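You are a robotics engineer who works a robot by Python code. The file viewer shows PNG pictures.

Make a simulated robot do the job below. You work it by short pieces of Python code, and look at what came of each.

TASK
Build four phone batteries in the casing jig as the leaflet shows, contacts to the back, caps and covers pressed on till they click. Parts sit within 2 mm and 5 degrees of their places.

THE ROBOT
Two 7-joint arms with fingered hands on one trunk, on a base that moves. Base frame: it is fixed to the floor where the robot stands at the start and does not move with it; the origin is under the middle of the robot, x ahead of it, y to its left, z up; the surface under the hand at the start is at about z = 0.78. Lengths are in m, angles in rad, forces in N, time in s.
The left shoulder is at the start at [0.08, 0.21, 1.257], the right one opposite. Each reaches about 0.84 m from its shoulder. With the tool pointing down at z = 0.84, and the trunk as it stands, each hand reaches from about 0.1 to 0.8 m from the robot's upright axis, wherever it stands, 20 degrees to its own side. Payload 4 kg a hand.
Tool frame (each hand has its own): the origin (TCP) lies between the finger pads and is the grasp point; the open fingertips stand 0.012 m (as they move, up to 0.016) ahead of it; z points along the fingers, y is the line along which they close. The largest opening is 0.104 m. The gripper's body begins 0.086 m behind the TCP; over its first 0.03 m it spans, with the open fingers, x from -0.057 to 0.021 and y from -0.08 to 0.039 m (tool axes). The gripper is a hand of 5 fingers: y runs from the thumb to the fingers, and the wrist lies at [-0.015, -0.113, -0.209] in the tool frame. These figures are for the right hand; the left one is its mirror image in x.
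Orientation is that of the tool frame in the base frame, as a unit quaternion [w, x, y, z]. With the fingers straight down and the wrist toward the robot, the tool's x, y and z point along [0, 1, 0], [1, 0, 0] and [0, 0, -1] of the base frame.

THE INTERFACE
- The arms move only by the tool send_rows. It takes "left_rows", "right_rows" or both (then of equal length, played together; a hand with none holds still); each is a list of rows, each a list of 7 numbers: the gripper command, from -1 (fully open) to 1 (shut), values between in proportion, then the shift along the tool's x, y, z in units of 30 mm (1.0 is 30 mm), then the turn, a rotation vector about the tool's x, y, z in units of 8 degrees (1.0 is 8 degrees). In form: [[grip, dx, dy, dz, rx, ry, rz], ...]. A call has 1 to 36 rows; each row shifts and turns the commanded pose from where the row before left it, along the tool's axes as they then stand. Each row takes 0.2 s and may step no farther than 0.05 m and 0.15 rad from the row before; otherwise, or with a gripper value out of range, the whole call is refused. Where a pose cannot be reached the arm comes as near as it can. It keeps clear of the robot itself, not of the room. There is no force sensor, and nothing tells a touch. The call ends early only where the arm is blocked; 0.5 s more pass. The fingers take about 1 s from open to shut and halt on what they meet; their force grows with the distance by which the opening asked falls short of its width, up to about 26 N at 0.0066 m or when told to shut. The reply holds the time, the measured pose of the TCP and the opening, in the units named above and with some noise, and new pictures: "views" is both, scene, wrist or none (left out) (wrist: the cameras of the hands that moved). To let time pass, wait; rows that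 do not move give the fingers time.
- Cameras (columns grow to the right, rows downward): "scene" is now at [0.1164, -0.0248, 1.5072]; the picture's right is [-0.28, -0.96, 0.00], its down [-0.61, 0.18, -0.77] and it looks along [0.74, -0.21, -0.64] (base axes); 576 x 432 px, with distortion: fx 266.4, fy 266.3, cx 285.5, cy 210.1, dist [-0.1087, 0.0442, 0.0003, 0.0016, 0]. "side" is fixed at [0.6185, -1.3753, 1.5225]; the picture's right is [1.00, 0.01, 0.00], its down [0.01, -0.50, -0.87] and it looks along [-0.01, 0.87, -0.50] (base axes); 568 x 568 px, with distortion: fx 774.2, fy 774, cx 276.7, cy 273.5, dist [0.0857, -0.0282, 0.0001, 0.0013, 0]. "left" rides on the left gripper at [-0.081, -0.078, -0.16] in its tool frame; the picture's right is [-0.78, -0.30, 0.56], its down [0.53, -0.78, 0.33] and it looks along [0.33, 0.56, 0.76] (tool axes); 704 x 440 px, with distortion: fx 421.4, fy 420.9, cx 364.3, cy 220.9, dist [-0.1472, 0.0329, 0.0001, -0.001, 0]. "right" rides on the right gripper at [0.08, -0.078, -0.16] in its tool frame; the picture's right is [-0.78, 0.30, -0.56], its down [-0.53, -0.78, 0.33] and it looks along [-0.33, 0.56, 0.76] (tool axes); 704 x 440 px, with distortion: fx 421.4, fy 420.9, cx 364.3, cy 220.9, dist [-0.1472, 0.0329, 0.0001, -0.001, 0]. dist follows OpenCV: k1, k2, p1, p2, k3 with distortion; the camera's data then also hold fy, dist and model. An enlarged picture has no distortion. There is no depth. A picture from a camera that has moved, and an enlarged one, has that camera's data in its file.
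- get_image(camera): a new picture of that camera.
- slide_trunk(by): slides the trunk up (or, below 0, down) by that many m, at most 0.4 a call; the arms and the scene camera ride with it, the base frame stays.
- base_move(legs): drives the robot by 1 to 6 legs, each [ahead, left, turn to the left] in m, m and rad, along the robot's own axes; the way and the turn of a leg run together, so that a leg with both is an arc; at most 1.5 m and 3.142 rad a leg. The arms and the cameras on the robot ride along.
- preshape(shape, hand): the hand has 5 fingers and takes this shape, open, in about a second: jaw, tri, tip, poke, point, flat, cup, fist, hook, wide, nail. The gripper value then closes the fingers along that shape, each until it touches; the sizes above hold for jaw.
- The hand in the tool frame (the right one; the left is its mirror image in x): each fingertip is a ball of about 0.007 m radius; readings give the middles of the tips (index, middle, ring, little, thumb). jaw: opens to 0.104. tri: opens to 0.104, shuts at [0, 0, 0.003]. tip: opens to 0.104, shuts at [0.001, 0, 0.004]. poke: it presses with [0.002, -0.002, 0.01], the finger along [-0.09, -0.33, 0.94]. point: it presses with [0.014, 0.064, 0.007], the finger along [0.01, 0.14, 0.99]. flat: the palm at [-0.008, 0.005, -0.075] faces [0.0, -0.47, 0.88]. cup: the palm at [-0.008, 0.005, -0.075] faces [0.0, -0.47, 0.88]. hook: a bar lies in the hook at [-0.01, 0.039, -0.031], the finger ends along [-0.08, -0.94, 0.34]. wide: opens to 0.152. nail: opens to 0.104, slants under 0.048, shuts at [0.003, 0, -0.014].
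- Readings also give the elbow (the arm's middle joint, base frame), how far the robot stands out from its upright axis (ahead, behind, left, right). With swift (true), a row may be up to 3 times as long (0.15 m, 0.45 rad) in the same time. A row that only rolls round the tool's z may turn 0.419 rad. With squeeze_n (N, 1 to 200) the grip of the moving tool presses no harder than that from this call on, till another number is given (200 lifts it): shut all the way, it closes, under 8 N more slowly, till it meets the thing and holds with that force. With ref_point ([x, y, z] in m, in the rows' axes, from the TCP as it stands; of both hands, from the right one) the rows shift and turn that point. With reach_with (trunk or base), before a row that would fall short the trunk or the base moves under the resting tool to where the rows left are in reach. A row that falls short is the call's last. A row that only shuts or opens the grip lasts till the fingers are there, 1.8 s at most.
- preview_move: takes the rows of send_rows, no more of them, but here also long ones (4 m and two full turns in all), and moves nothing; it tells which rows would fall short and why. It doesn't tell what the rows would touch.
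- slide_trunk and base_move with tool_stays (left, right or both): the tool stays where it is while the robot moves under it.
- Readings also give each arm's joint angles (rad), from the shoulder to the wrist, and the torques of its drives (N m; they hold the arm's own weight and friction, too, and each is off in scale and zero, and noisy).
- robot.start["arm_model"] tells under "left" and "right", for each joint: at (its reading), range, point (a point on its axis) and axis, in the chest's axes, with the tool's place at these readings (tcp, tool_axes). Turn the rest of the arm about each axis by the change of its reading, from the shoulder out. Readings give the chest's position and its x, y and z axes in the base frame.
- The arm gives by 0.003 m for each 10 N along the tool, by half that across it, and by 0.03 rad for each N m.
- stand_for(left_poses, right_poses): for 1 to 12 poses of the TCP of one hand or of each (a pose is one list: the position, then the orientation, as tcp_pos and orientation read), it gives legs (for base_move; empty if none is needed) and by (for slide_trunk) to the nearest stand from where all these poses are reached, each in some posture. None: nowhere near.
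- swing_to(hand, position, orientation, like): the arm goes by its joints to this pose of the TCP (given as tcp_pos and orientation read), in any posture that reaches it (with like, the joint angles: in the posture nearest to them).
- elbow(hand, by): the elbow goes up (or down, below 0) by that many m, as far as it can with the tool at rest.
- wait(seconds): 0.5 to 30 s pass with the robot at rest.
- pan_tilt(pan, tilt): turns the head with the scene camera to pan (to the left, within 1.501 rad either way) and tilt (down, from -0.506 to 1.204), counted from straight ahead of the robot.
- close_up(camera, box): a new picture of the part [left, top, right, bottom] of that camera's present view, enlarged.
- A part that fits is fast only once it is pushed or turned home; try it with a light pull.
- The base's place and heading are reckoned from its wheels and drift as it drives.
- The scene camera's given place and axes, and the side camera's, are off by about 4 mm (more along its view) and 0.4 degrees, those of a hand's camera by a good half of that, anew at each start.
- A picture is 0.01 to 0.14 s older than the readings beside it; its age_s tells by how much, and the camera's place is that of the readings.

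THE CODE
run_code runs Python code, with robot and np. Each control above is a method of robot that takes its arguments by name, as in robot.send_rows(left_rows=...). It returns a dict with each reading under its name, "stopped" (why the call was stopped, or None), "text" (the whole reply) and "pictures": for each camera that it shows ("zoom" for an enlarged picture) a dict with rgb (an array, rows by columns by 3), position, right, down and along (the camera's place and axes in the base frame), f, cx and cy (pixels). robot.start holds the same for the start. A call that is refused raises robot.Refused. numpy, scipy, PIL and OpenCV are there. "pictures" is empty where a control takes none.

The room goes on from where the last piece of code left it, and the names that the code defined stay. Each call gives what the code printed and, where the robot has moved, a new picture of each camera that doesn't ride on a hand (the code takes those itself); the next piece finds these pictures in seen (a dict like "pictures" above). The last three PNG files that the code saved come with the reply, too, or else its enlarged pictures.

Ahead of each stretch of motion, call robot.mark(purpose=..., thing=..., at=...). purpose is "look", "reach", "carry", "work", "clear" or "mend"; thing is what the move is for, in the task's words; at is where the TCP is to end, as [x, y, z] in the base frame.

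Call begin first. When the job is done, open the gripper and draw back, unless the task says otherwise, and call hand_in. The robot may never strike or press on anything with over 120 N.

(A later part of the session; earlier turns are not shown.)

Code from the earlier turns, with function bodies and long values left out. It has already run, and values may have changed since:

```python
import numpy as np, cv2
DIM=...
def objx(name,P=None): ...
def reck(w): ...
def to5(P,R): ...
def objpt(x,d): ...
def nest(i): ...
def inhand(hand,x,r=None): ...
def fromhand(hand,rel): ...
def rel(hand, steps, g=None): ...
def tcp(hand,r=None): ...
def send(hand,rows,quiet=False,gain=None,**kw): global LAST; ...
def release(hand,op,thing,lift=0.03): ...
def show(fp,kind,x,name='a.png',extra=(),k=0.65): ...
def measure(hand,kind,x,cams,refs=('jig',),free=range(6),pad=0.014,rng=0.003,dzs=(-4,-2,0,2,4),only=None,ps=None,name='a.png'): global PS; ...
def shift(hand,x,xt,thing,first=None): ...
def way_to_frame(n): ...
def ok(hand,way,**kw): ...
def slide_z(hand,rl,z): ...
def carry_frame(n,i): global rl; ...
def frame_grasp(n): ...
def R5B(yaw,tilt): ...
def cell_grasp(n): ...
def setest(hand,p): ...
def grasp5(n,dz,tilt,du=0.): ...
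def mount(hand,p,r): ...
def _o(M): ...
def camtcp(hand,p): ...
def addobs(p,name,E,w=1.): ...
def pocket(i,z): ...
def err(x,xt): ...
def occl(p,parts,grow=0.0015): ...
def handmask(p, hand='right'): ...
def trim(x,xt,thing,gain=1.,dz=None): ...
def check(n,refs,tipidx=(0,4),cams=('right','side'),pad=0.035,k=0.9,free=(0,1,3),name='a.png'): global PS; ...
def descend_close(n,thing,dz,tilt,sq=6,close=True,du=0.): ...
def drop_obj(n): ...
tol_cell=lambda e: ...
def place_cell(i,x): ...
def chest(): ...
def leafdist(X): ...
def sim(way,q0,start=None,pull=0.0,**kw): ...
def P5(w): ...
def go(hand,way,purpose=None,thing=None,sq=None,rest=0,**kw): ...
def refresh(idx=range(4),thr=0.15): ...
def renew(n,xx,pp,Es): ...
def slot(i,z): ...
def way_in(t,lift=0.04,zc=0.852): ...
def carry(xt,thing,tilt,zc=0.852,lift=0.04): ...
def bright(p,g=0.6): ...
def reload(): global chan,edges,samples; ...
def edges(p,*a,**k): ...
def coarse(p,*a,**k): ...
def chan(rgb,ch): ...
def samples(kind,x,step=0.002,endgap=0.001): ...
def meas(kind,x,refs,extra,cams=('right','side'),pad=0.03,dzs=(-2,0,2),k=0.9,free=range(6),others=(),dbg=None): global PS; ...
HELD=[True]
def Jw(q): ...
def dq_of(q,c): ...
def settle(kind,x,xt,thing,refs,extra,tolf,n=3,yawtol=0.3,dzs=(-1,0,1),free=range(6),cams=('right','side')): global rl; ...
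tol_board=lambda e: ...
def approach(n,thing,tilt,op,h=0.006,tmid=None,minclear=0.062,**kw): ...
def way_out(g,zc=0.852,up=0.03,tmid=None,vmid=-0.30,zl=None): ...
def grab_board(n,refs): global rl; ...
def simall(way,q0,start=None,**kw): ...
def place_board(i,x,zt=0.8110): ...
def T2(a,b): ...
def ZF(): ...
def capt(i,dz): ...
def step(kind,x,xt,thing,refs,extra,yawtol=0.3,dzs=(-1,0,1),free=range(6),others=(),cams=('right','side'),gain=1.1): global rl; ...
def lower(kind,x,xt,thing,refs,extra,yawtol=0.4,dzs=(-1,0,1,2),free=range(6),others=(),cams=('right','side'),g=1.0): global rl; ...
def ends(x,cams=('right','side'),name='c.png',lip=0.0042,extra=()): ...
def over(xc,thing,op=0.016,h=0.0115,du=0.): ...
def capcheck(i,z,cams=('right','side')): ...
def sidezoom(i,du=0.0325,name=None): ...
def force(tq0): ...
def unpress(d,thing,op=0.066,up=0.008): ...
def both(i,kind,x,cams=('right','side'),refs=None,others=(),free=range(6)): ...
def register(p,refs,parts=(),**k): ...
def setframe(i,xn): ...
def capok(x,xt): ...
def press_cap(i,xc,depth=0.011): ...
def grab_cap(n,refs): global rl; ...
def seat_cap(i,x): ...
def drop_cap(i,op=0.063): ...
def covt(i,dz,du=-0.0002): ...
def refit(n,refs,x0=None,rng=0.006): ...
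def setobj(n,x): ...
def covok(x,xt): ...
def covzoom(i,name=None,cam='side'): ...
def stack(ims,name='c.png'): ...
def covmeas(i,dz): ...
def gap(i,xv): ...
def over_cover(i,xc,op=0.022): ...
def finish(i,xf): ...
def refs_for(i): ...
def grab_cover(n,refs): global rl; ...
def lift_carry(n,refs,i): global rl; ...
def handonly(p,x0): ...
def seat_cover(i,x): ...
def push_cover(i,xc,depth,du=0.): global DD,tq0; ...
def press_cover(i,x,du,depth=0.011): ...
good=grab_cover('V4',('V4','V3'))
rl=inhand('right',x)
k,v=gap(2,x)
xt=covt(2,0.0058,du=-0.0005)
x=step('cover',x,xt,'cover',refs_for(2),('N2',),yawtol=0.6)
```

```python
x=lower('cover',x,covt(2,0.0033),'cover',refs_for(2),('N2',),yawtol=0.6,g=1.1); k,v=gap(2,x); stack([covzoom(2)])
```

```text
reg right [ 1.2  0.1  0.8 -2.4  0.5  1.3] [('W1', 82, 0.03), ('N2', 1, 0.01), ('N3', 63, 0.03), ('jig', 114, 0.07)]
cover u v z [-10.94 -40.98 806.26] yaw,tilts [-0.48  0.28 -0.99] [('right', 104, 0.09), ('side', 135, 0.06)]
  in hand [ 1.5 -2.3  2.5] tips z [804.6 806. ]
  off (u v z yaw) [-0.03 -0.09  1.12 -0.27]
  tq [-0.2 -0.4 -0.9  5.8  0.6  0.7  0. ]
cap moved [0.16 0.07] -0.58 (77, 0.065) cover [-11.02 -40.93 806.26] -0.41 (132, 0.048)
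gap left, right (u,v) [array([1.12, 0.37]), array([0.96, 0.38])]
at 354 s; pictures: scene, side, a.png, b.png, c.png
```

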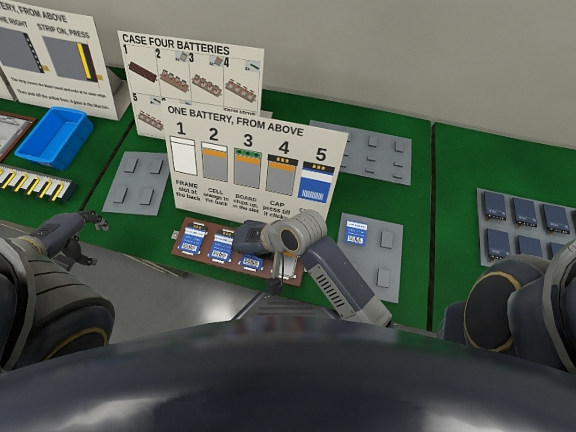

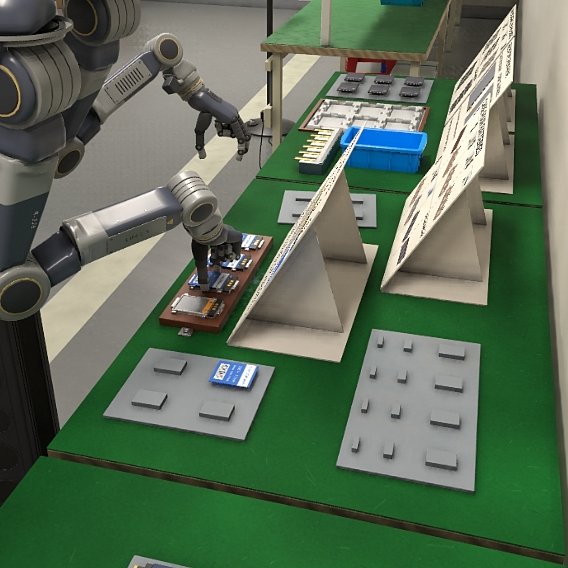

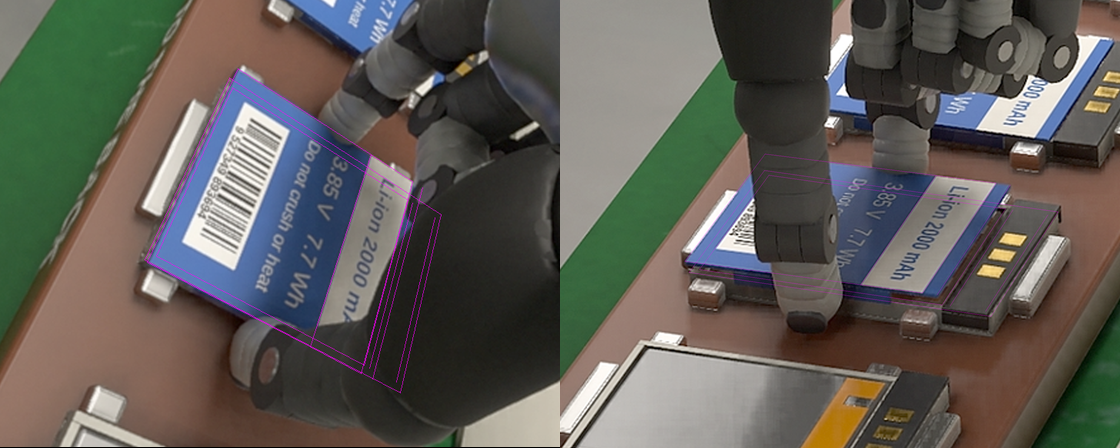

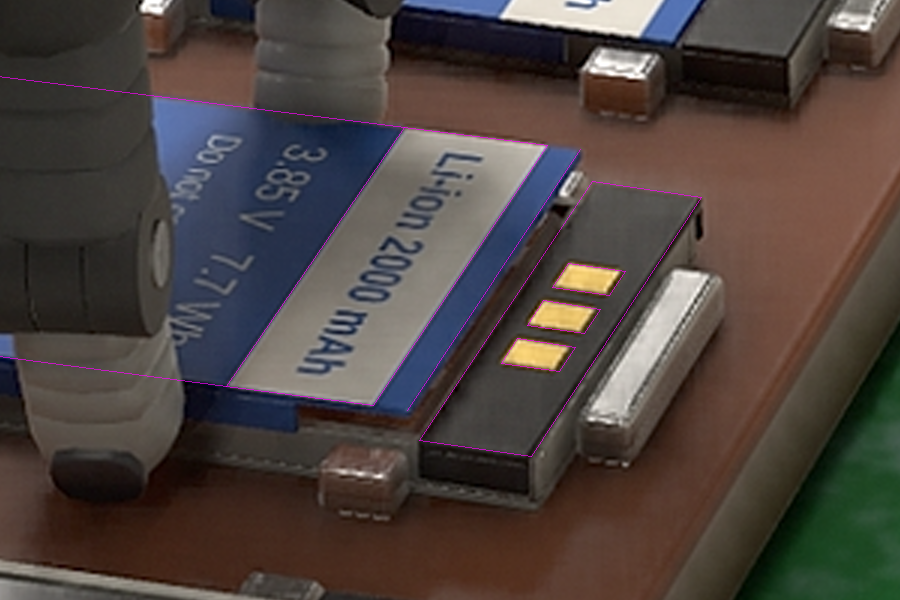

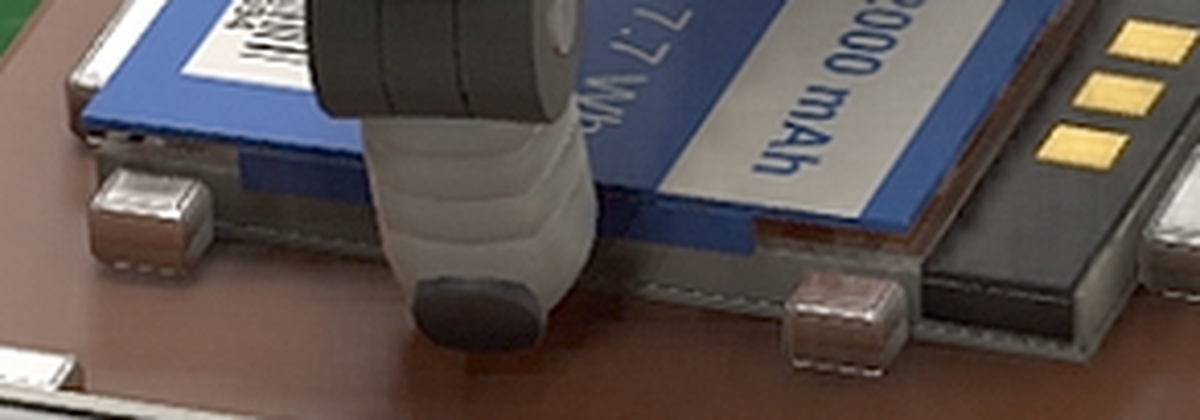

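```python
x=lower('cover',x,covt(2,0.0033,du=0.0),'cover',refs_for(2),('N2',),yawtol=0.6,g=1.0)
if x[2]-ZF()<0.0039 and abs(x[1]-covt(2,0)[1])<0.0008:
    release('right',0.067,'cover',lift=0.0); HELD[0]=False
    x=covmeas(2,0.0024); k,v=gap(2,x); stack([covzoom(2)])
```

```text
reg right [ 0.8  1.9 -0.2 -3.3 -0.  -0.4] [('W1', 83, 0.03), ('N2', 18, 0.07), ('N3', 63, 0.03), ('jig', 119, 0.08)]
cover u v z [-10.49 -40.95 805.5 ] yaw,tilts [-0.52  0.3  -1.22] [('right', 103, 0.08), ('side', 135, 0.08)]
  in hand [ 1.5 -2.2  2.8] tips z [804.  805.5]
  off (u v z yaw) [ 0.23 -0.06  0.35 -0.31]
  tq [-0.5  0.5 -1.4  5.5  0.4  0.6  0.1]
right 1 rows t=356.1 [ -8.95 -38.26 808.23  89.64  -0.12   0.1 ] dev [ 0.2  1.1 -0. ] [ 0.  -0.  -0.1] open 0.07 elb [-0.18 -0.38  0.96] q [ 0.36 -0.2  -1.02  1.79  0.25 -1.19 -0.75]
  reg right [ 0.6  1.3  0.1 -2.8 -0.3  0.2] [('W1', 77, 0.02), ('N3', 61, 0.03), ('jig', 118, 0.08)]
cover u v z [-10.42 -40.82 804.47] yaw,tilts [-0.38  0.14 -0.13] [('right', 117, 0.06), ('side', 138, 0.08)]
  in hand [ 1.4 -2.6  3.3] tips z [803.8 805. ]
  off (u v z yaw) [ 0.49  0.06  2.63 -0.17]
cap moved [0.31 0.08] -1.25 (77, 0.053) cover [-10.36 -41.11 804.47] -0.42 (139, 0.056)
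gap left, right (u,v) [array([0.93, 0.63]), array([0.15, 0.64])]
at 356 s; pictures: scene, side, a.png, b.png, c.png
```

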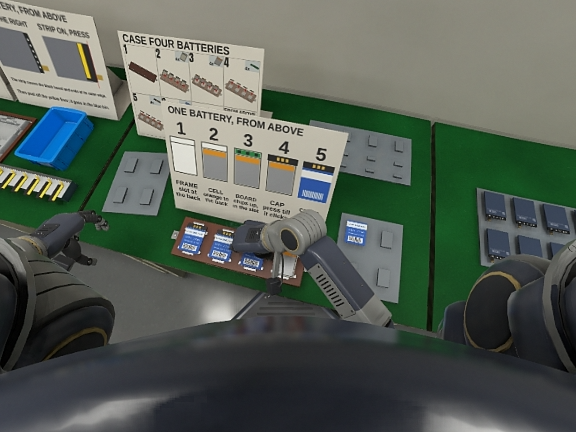

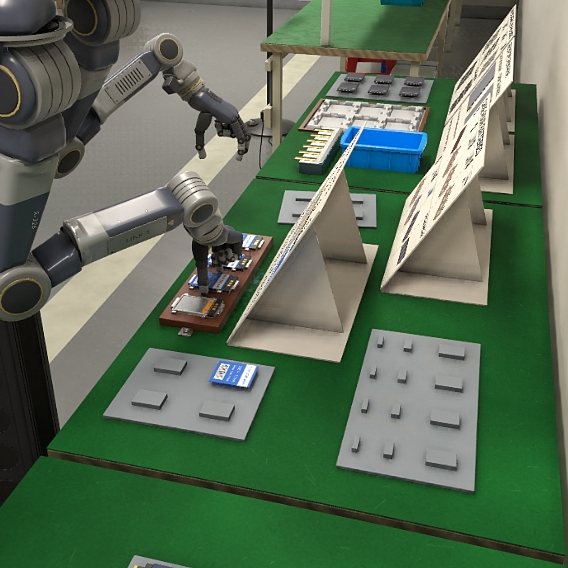

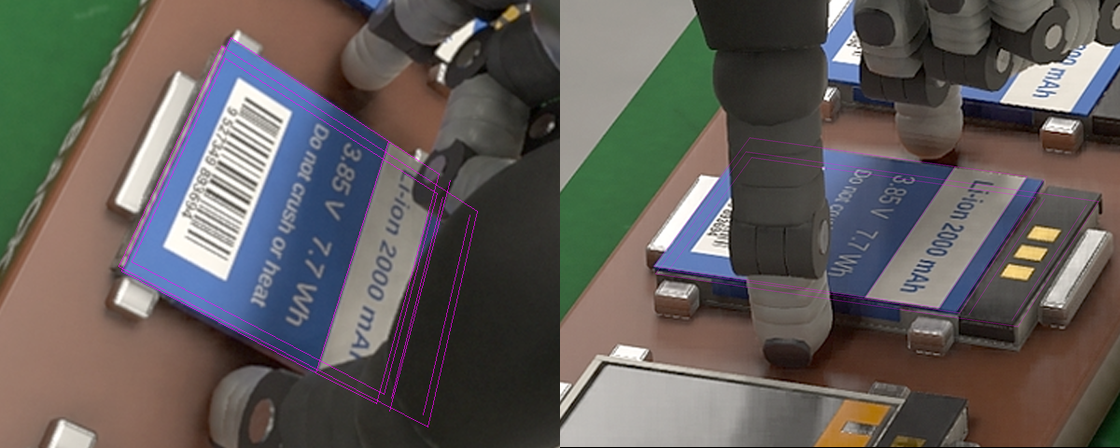

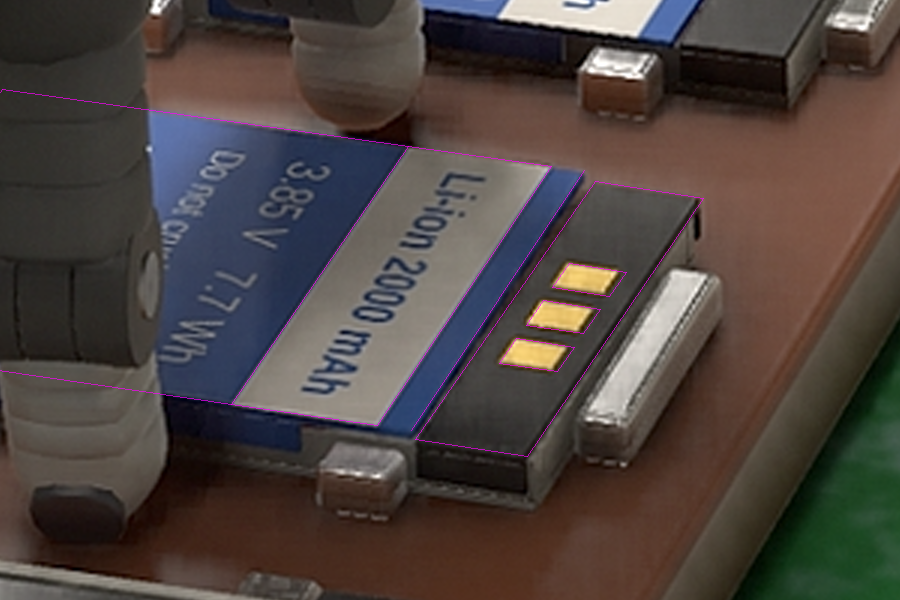

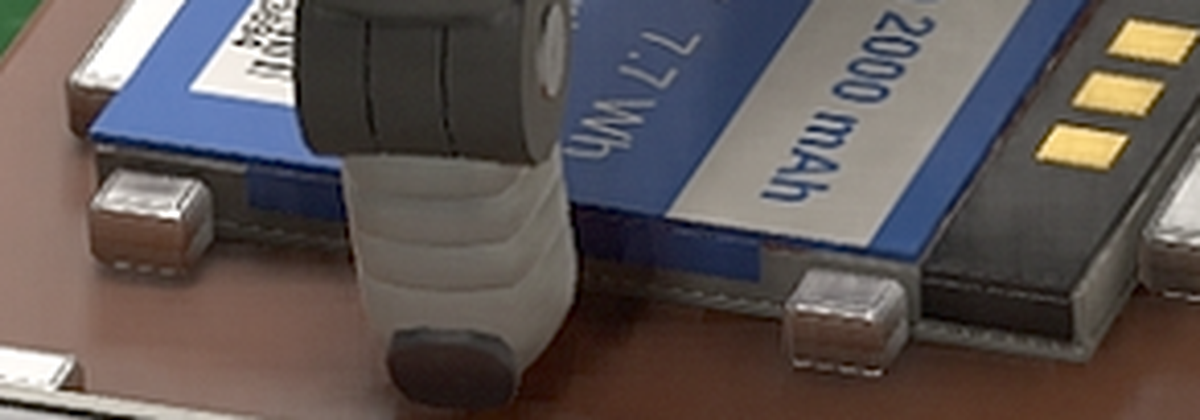

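```python
xf,good=press_cover(2,x,-0.0007,depth=0.0105); print(good)
```

```text
reg right [ 0.6 -0.2  0.7 -1.4 -0.6  0.8] [('W1', 85, 0.02), ('N3', 70, 0.03), ('jig', 106, 0.07)]
cover u v z [-10.45 -40.96 804.49] yaw,tilts [-0.45  0.26 -0.04] [('right', 111, 0.08), ('side', 138, 0.06)]
  in hand [-0.6 -0.5 13.8] tips z [813.5 815.3]
  off (u v z yaw) [ 0.47 -0.07  2.65 -0.24]
  tips in cover frame [[-1.3, 20.8, 9.0], [-1.1, -23.6, 10.8]]
  force [ -0.3   5.1 -19.7]
  reg right [ 0.2 -1.6  0.4 -0.4  0.4  2.3] [('W1', 92, 0.03), ('N3', 71, 0.03), ('jig', 100, 0.07)]
cover u v z [-10.96 -40.49 802.94] yaw,tilts [-0.26  0.65 -0.02] [('right', 105, 0.09), ('side', 142, 0.02)]
  in hand [-0.1  0.6 11.2] tips z [811.7 813.1]
  off (u v z yaw) [-0.04  0.4   1.1  -0.05]
right 3 rows t=360.4 [-11.64 -40.9  832.05  89.61  -0.21   0.05] dev [-1.4  0.5 -8.2] [ 0.1  0.1 -0.1] open 0.0537 elb [-0.18 -0.38  0.96] q [ 0.37 -0.21 -1.04  1.85  0.24 -1.25 -0.72]
  reg right [ 0.1 -0.2  0.1 -1.6 -0.4  1.3] [('W1', 77, 0.04), ('N3', 73, 0.03), ('jig', 107, 0.07)]
cover u v z [-10.95 -40.25 803.13] yaw,tilts [-0.06  0.16 -0.27] [('right', 137, 0.04), ('side', 144, 0.05)]
  in hand [-0.6  0.1 23.7] tips z [823.4 823.2]
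  off (u v z yaw) [-0.03  0.64  1.28  0.15]
cap moved [-0.69  0.59] 0.84 (75, 0.119) cover [-11.01 -40.24 803.13] -0.1 (143, 0.041)
gap left, right (u,v) [array([-0.26, -0.13]), array([ 0.64, -0.12])]
True
at 360 s; pictures: scene, side, a.png, b.png, c.png
```

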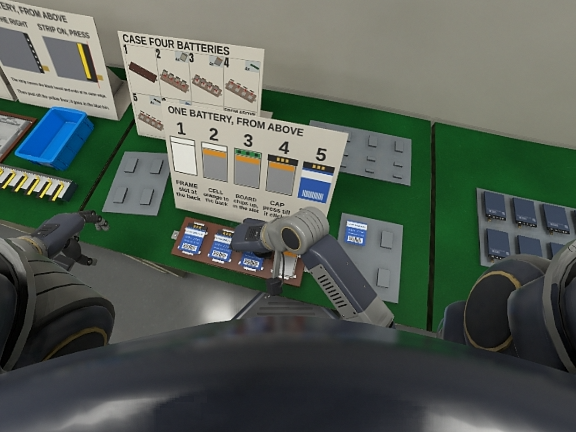

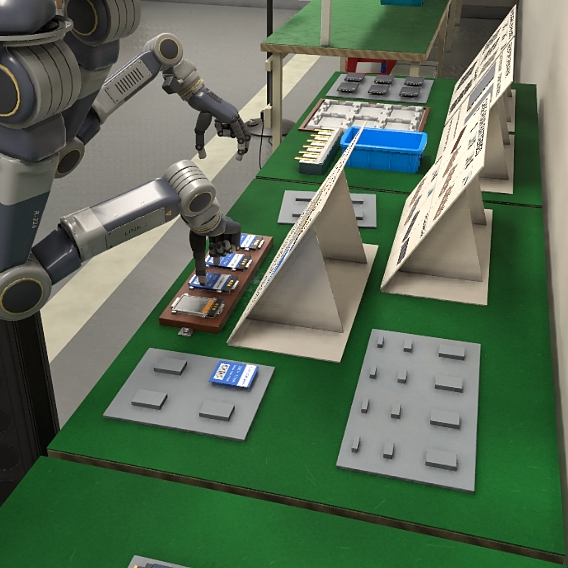

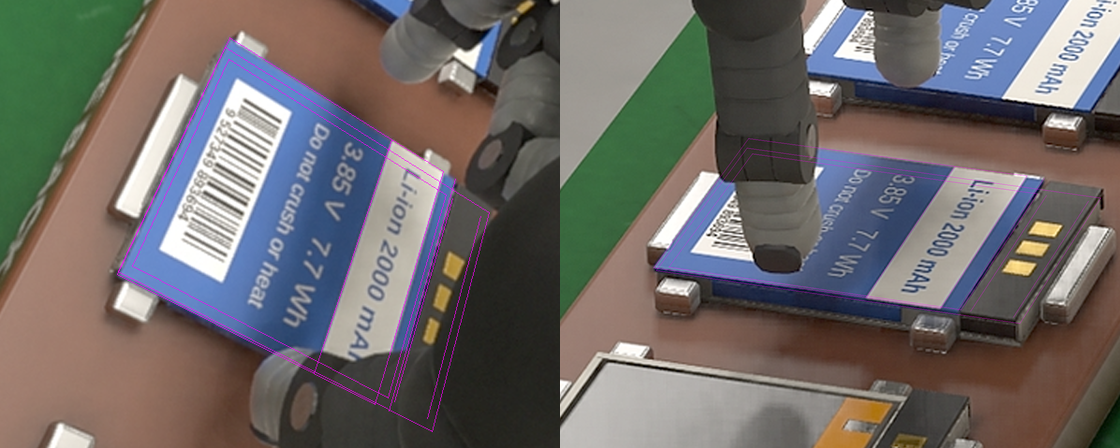

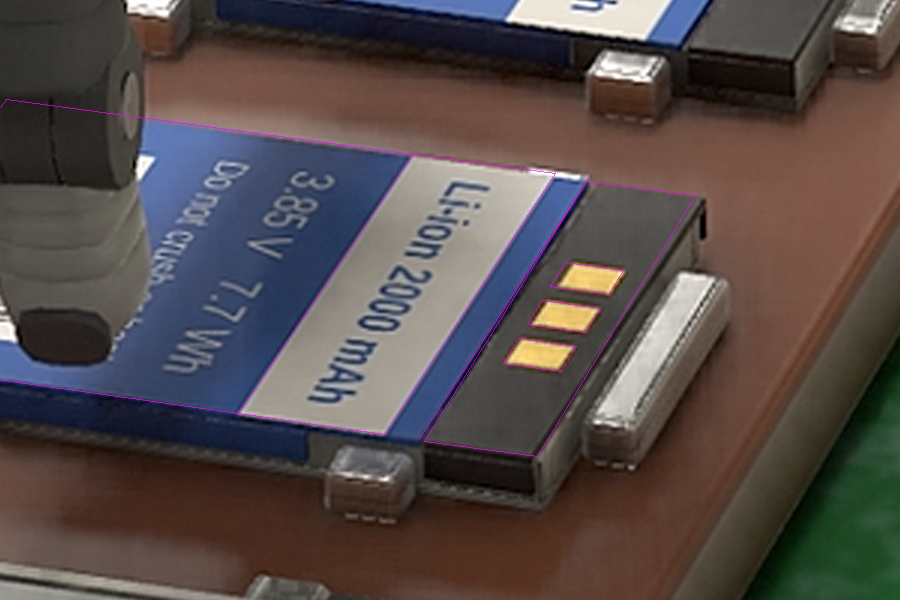

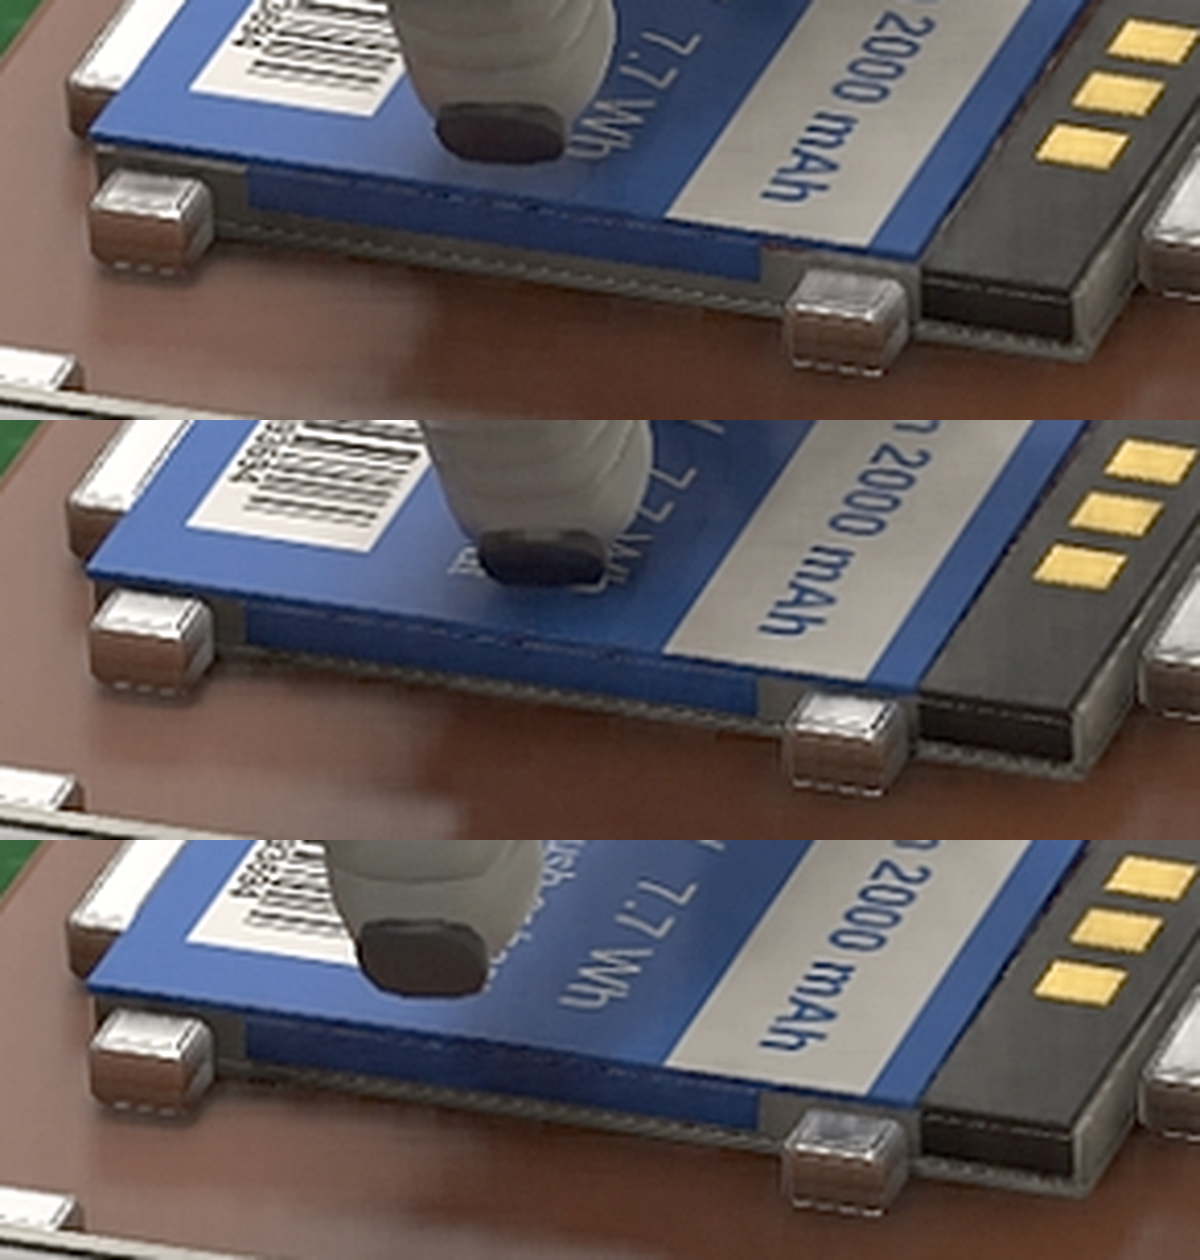

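```python
finish(2,xf)
approach('V3','cover',0,0.064,up=0.010,zl=0.830,vmid=-0.30,zc=0.845); x=check('V3',('V3',),k=1.0)
```

```text
[-0.0109 -0.0403  0.8031 -0.0011]
sim (array([ 0.5 , -0.08, -0.12,  1.76,  0.64, -1.76, -1.62]), array([-0.16, -0.36,  0.96]), np.float64(0.185))
right 15 rows t=363.6 [ 117.43 -288.75  802.54   90.98    0.     -0.03] dev [ 2.4 -0.9 -3.1] [-0.1  0.  -0.3] open 0.0631 elb [-0.15 -0.36  0.96] q [ 0.46 -0.08 -0.08  1.76  0.64 -1.76 -1.63]
  reg right [ 0.   0.1 -0.2 -0.1 -0.2 -0.4] [('V3', 103, 0.02)]
V3 moved [ 0. -0.  0.] [0.91 0.   0.  ] [140, 139]
  tips in part frame [[3.2, 40.5, 3.8], [2.7, -38.5, 5.5]] [ 118.26 -288.    802.62   91.03    0.04   -0.05]
at 364 s; pictures: scene, side, a.png
```

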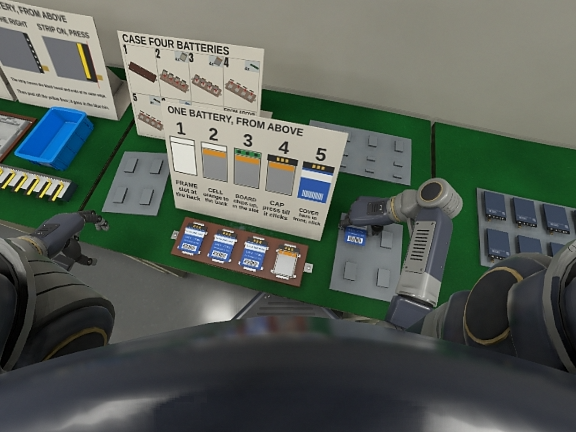

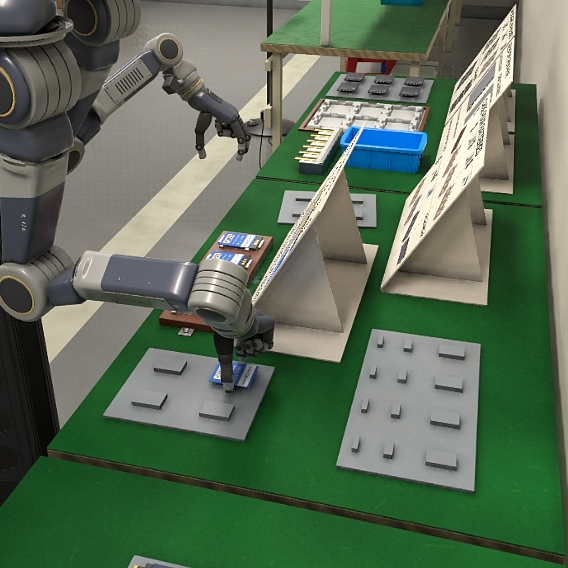

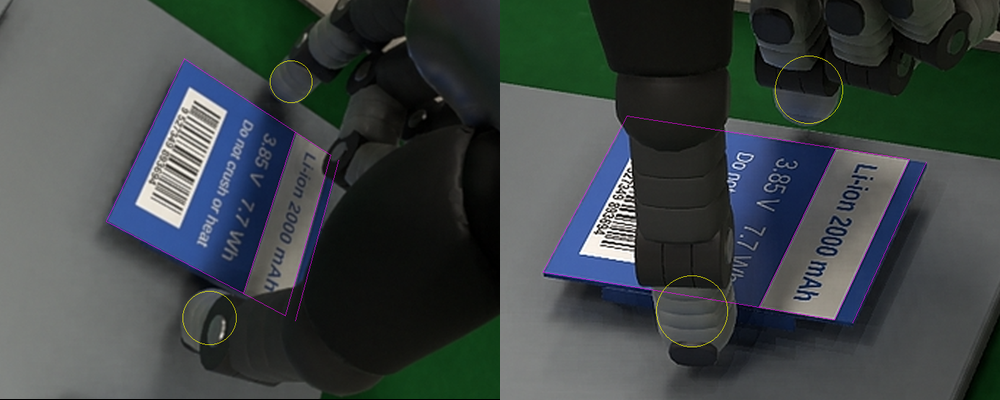

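```python
good=grab_cover('V3',('V3',)); ho=handonly(PS[0],np.r_[objx('V3'),0,0]); print(good,ho)
```

```text
right 3 rows t=364.6 [ 114.99 -288.21  797.87   91.08    0.03   -0.07] dev [-1.9 -0.3  1.4] [-0.1 -0.  -0.2] open 0.0631 elb [-0.16 -0.36  0.96] q [ 0.46 -0.09 -0.08  1.76  0.64 -1.75 -1.64]
  reg right [-0.   0.3 -0.4 -0.4 -0.1 -0. ] [('V3', 94, 0.02)]
V3 moved [ 0. -0.  0.] [0.91 0.   0.  ] [111, 136]
  tips in part frame [[0.1, 40.2, -0.3], [-0.4, -38.9, 1.3]] [ 115.17 -288.38  798.43   91.09   -0.02   -0.08]
TCP over top 3.211809175518397
right 1 rows t=367.1 [ 114.24 -288.4   798.49   91.15   -0.     -0.1 ] dev [-0.8  0.   1. ] [-0.   0.  -0.1] open 0.0507 elb [-0.16 -0.36  0.96] q [ 0.46 -0.1  -0.08  1.76  0.64 -1.74 -1.64]
  reg right [-0.2  1.5 -0.8 -2.2  0.1 -1.1] [('V3', 72, 0.04)]
V3 moved [-0.1 -0.1  0.3] [0.86 0.21 0.47] [96, 123]
  tips in part frame [[-1.0, 32.8, -1.3], [-0.9, -33.5, -0.6]] [ 114.18 -289.45  797.87   91.15   -0.01   -0.1 ]
[-1.1729 -0.0028  2.3967] 0.0507
True (array([-1.15, -0.05,  2.36]), array([0.81, 0.07, 0.51]), 96)
at 367 s; pictures: scene, side, b.png
```

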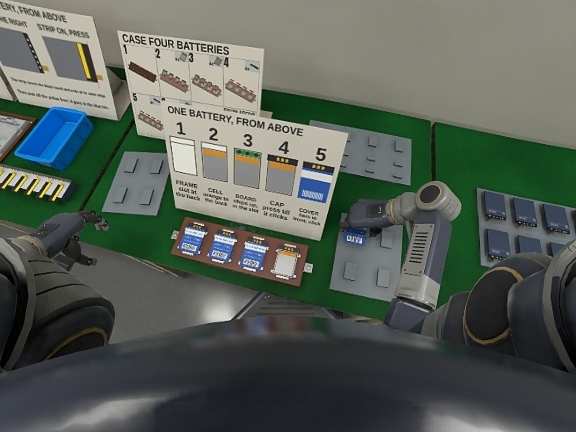

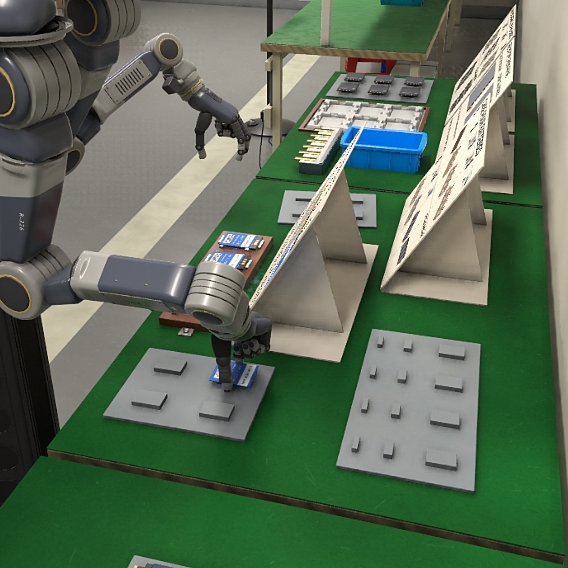

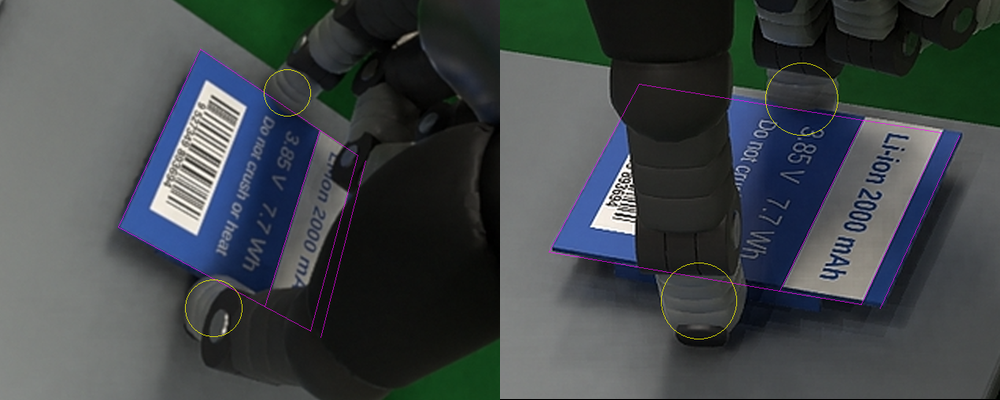

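```python
carry(covt(3,0.0130),'cover',0,zc=0.844,lift=0.034); x=meas('cover',fromhand('right',rl),refs_for(3),('N3',),dzs=(-2,0,2),k=0.75); rl=inhand('right',x); err(x,covt(3,0.0130))
k,v=gap(3,x); xt=covt(3,0.0058); print('cap front ends - cover back at target',[((objpt(k[:4],[-DIM['kL']/2,s*.027,0])-objpt(xt,[DIM['vL']/2,s*.027,0]))*1000)[0].round(2) for s in(1,-1)])
```

```text
sim (array([ 0.33, -0.46, -0.61,  2.  ,  0.33, -1.34, -1.17]), array([-0.27, -0.37,  0.99]), np.float64(0.184))
right 13 rows t=369.8 [ -12.93 -125.02  816.86   90.4     0.07   -0.03] dev [-1.2  0.1 -0.5] [-0.1  0.2  0.2] open 0.0506 elb [-0.27 -0.36  1.  ] q [ 0.35 -0.48 -0.63  2.    0.32 -1.34 -1.19]
  reg right [ 1.5 -0.5  0.7 -0.7  0.9  0.4] [('W2', 79, 0.04), ('N3', 39, 0.1), ('jig', 110, 0.11)]
cover u v z [ -11.62 -123.63  815.08] yaw,tilts [-0.08 -0.01  0.81] [('right', 95, 0.02), ('side', 132, 0.04)]
  in hand [-1.2 -0.   2.4] tips z [813.7 814.5]
  off (u v z yaw) [-0.72  1.46  0.23 -0.25]
cap moved [0.17 0.11] 0.39 (77, 0.046) cover [ -11.6  -123.69  815.08] -0.07 (132, 0.03)
gap left, right (u,v) [array([ 1.34, -0.98]), array([ 1.78, -0.97])]
cap front ends - cover back at target [np.float64(0.75), np.float64(0.96)]
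at 370 s; pictures: scene, side, a.png, b.png
```

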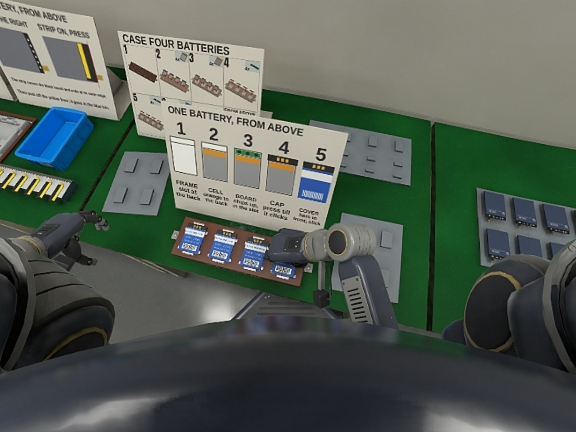

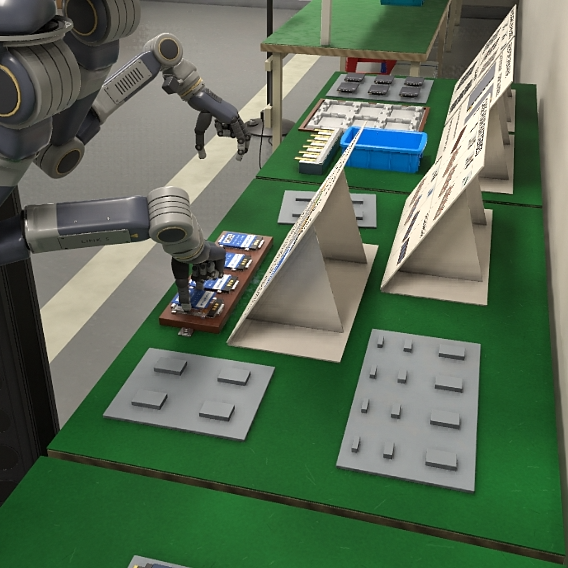

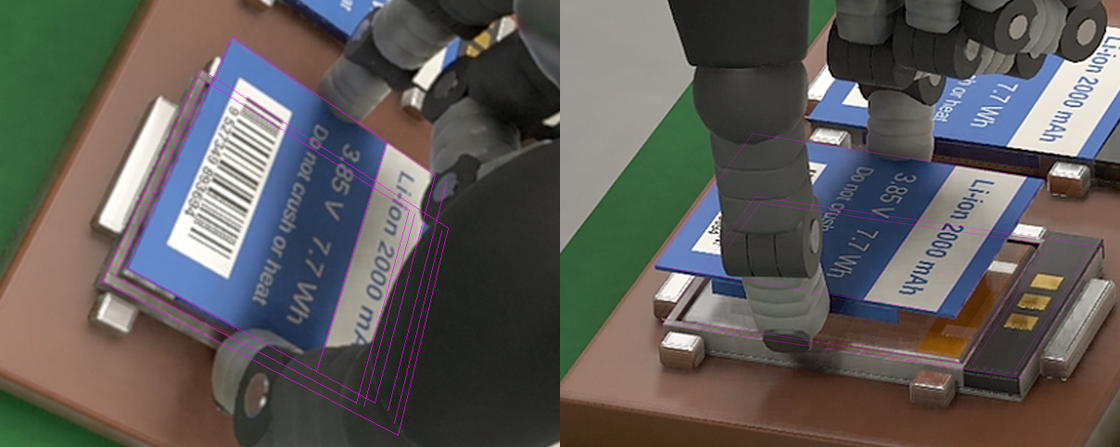

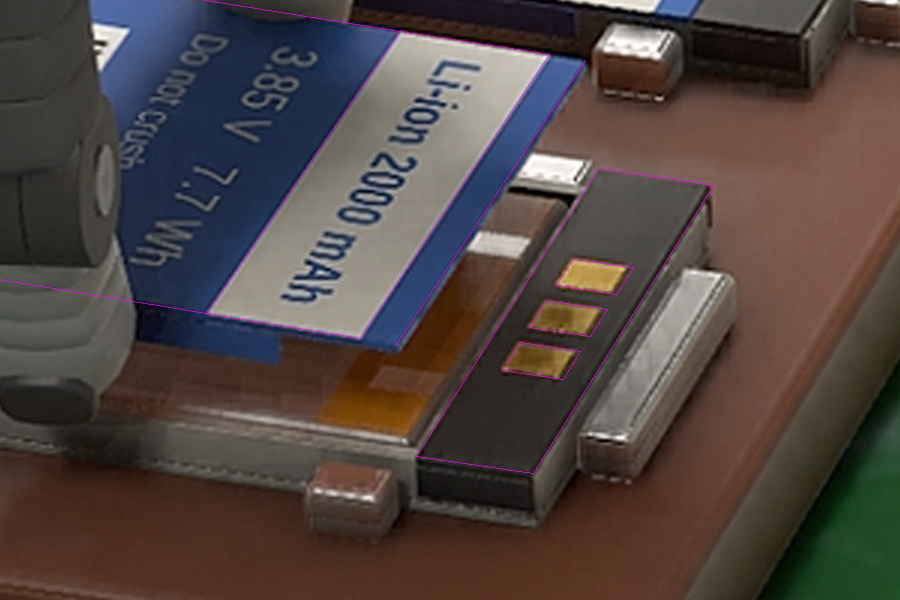

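```python
x,good=seat_cover(3,x); print(good)
```

```text
reg right [ 0.2 -0.2  0.6 -1.2 -0.8 -0.4] [('W2', 74, 0.04), ('jig', 94, 0.06)]
cover u v z [ -11.06 -124.71  807.  ] yaw,tilts [ 0.03 -0.12  1.51] [('right', 97, 0.05), ('side', 127, 0.1)]
  in hand [-0.9 -0.4  1.9] tips z [805.2 806. ]
  off (u v z yaw) [-0.17  0.38 -0.24 -0.14]
  tq [-0.3 -1.4 -1.6  5.8  0.7  0.3  0. ]
  reg right [ 0.6  0.3  0.7 -1.9 -0.6 -0. ] [('W2', 78, 0.04), ('jig', 99, 0.07)]
cover u v z [  -9.74 -125.26  805.29] yaw,tilts [ 0.02  0.02 -0.03] [('right', 96, 0.07), ('side', 131, 0.07)]
  in hand [-1.2 -0.   2.6] tips z [804.1 804.9]
  off (u v z yaw) [ 1.15 -0.18  0.35 -0.15]
  tq [ 0.1 -1.8 -1.6  5.1  0.6  0.2  0. ]
True
at 372 s; pictures: scene, side, a.png, c.png
```

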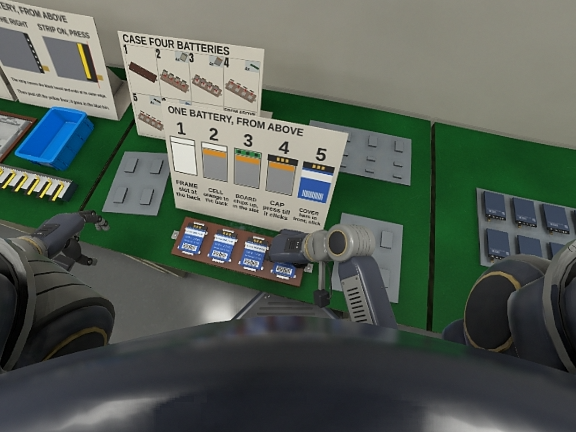

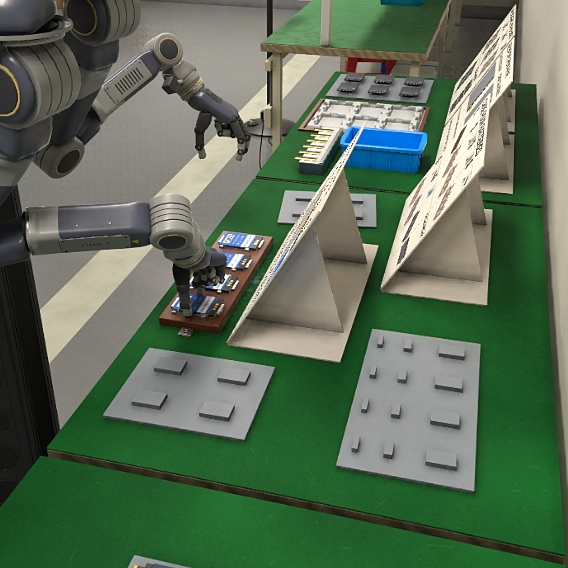

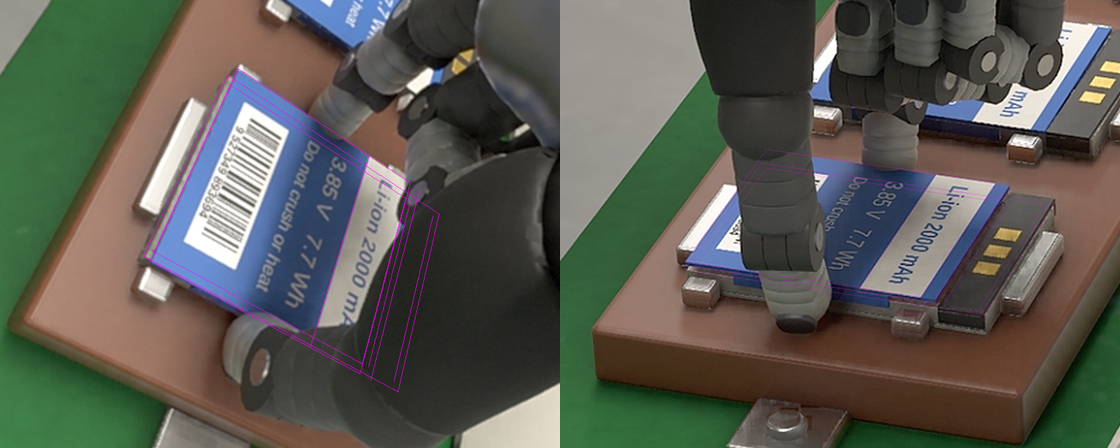

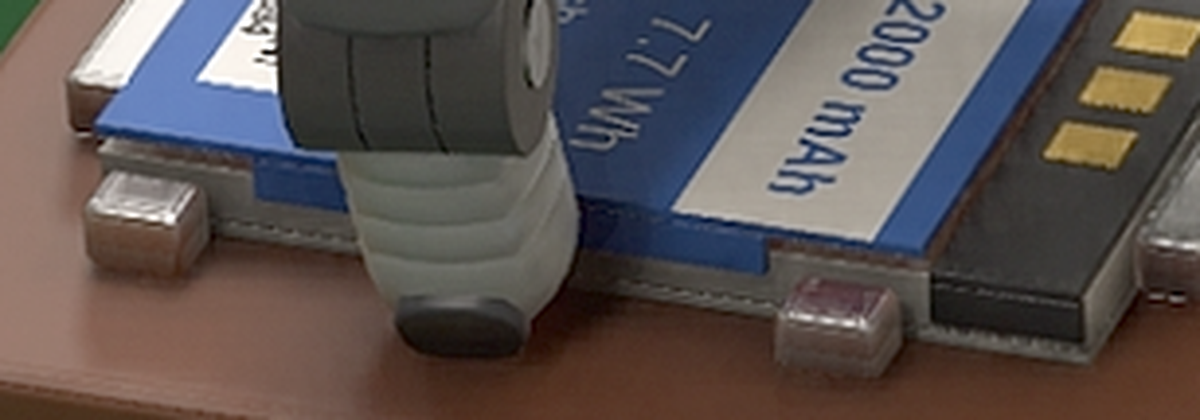

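```python
k,v=gap(3,x)
gs=[((objpt(k[:4],[-DIM['kL']/2,s*.027,0])-objpt(v[:4],[DIM['vL']/2,s*.027,0]))*1000)[0] for s in(1,-1)]
if min(gs)<0.3:
    d=-(0.8-np.mean(gs))*1e-3; robot.mark(purpose='carry',thing='cover',at=reck(to5(*tcp('right'))[:3]+[d,0,0])); send('right',rel('right',[(d*1.1,0,0)]),quiet=True)
    x=meas('cover',x,refs_for(3),('N3',),dzs=(-1,0,1),k=0.75); err(x,covt(3,0)); k,v=gap(3,x)
```

```text
cap moved [0.64 0.11] 0.2 (75, 0.059) cover [  -9.72 -125.51  805.29] 0.06 (130, 0.044)
gap left, right (u,v) [array([0.08, 0.8 ]), array([0.21, 0.8 ])]
  reg right [ 1.  -0.4  0.7 -1.4  0.5  0.7] [('W2', 77, 0.04), ('N3', 13, 0.39), ('jig', 98, 0.09)]
cover u v z [  -9.87 -124.89  804.96] yaw,tilts [-0.1   0.1   0.35] [('right', 95, 0.07), ('side', 131, 0.08)]
  in hand [-1.2 -0.1  2.5] tips z [803.7 804.5]
  off (u v z yaw) [ 1.02  0.19  3.11 -0.26]
cap moved [0.65 0.12] 0.16 (69, 0.057) cover [  -9.98 -124.99  804.96] -0.01 (130, 0.044)
gap left, right (u,v) [array([0.34, 0.33]), array([0.5 , 0.33])]
at 372 s; pictures: scene, side, a.png, b.png
```

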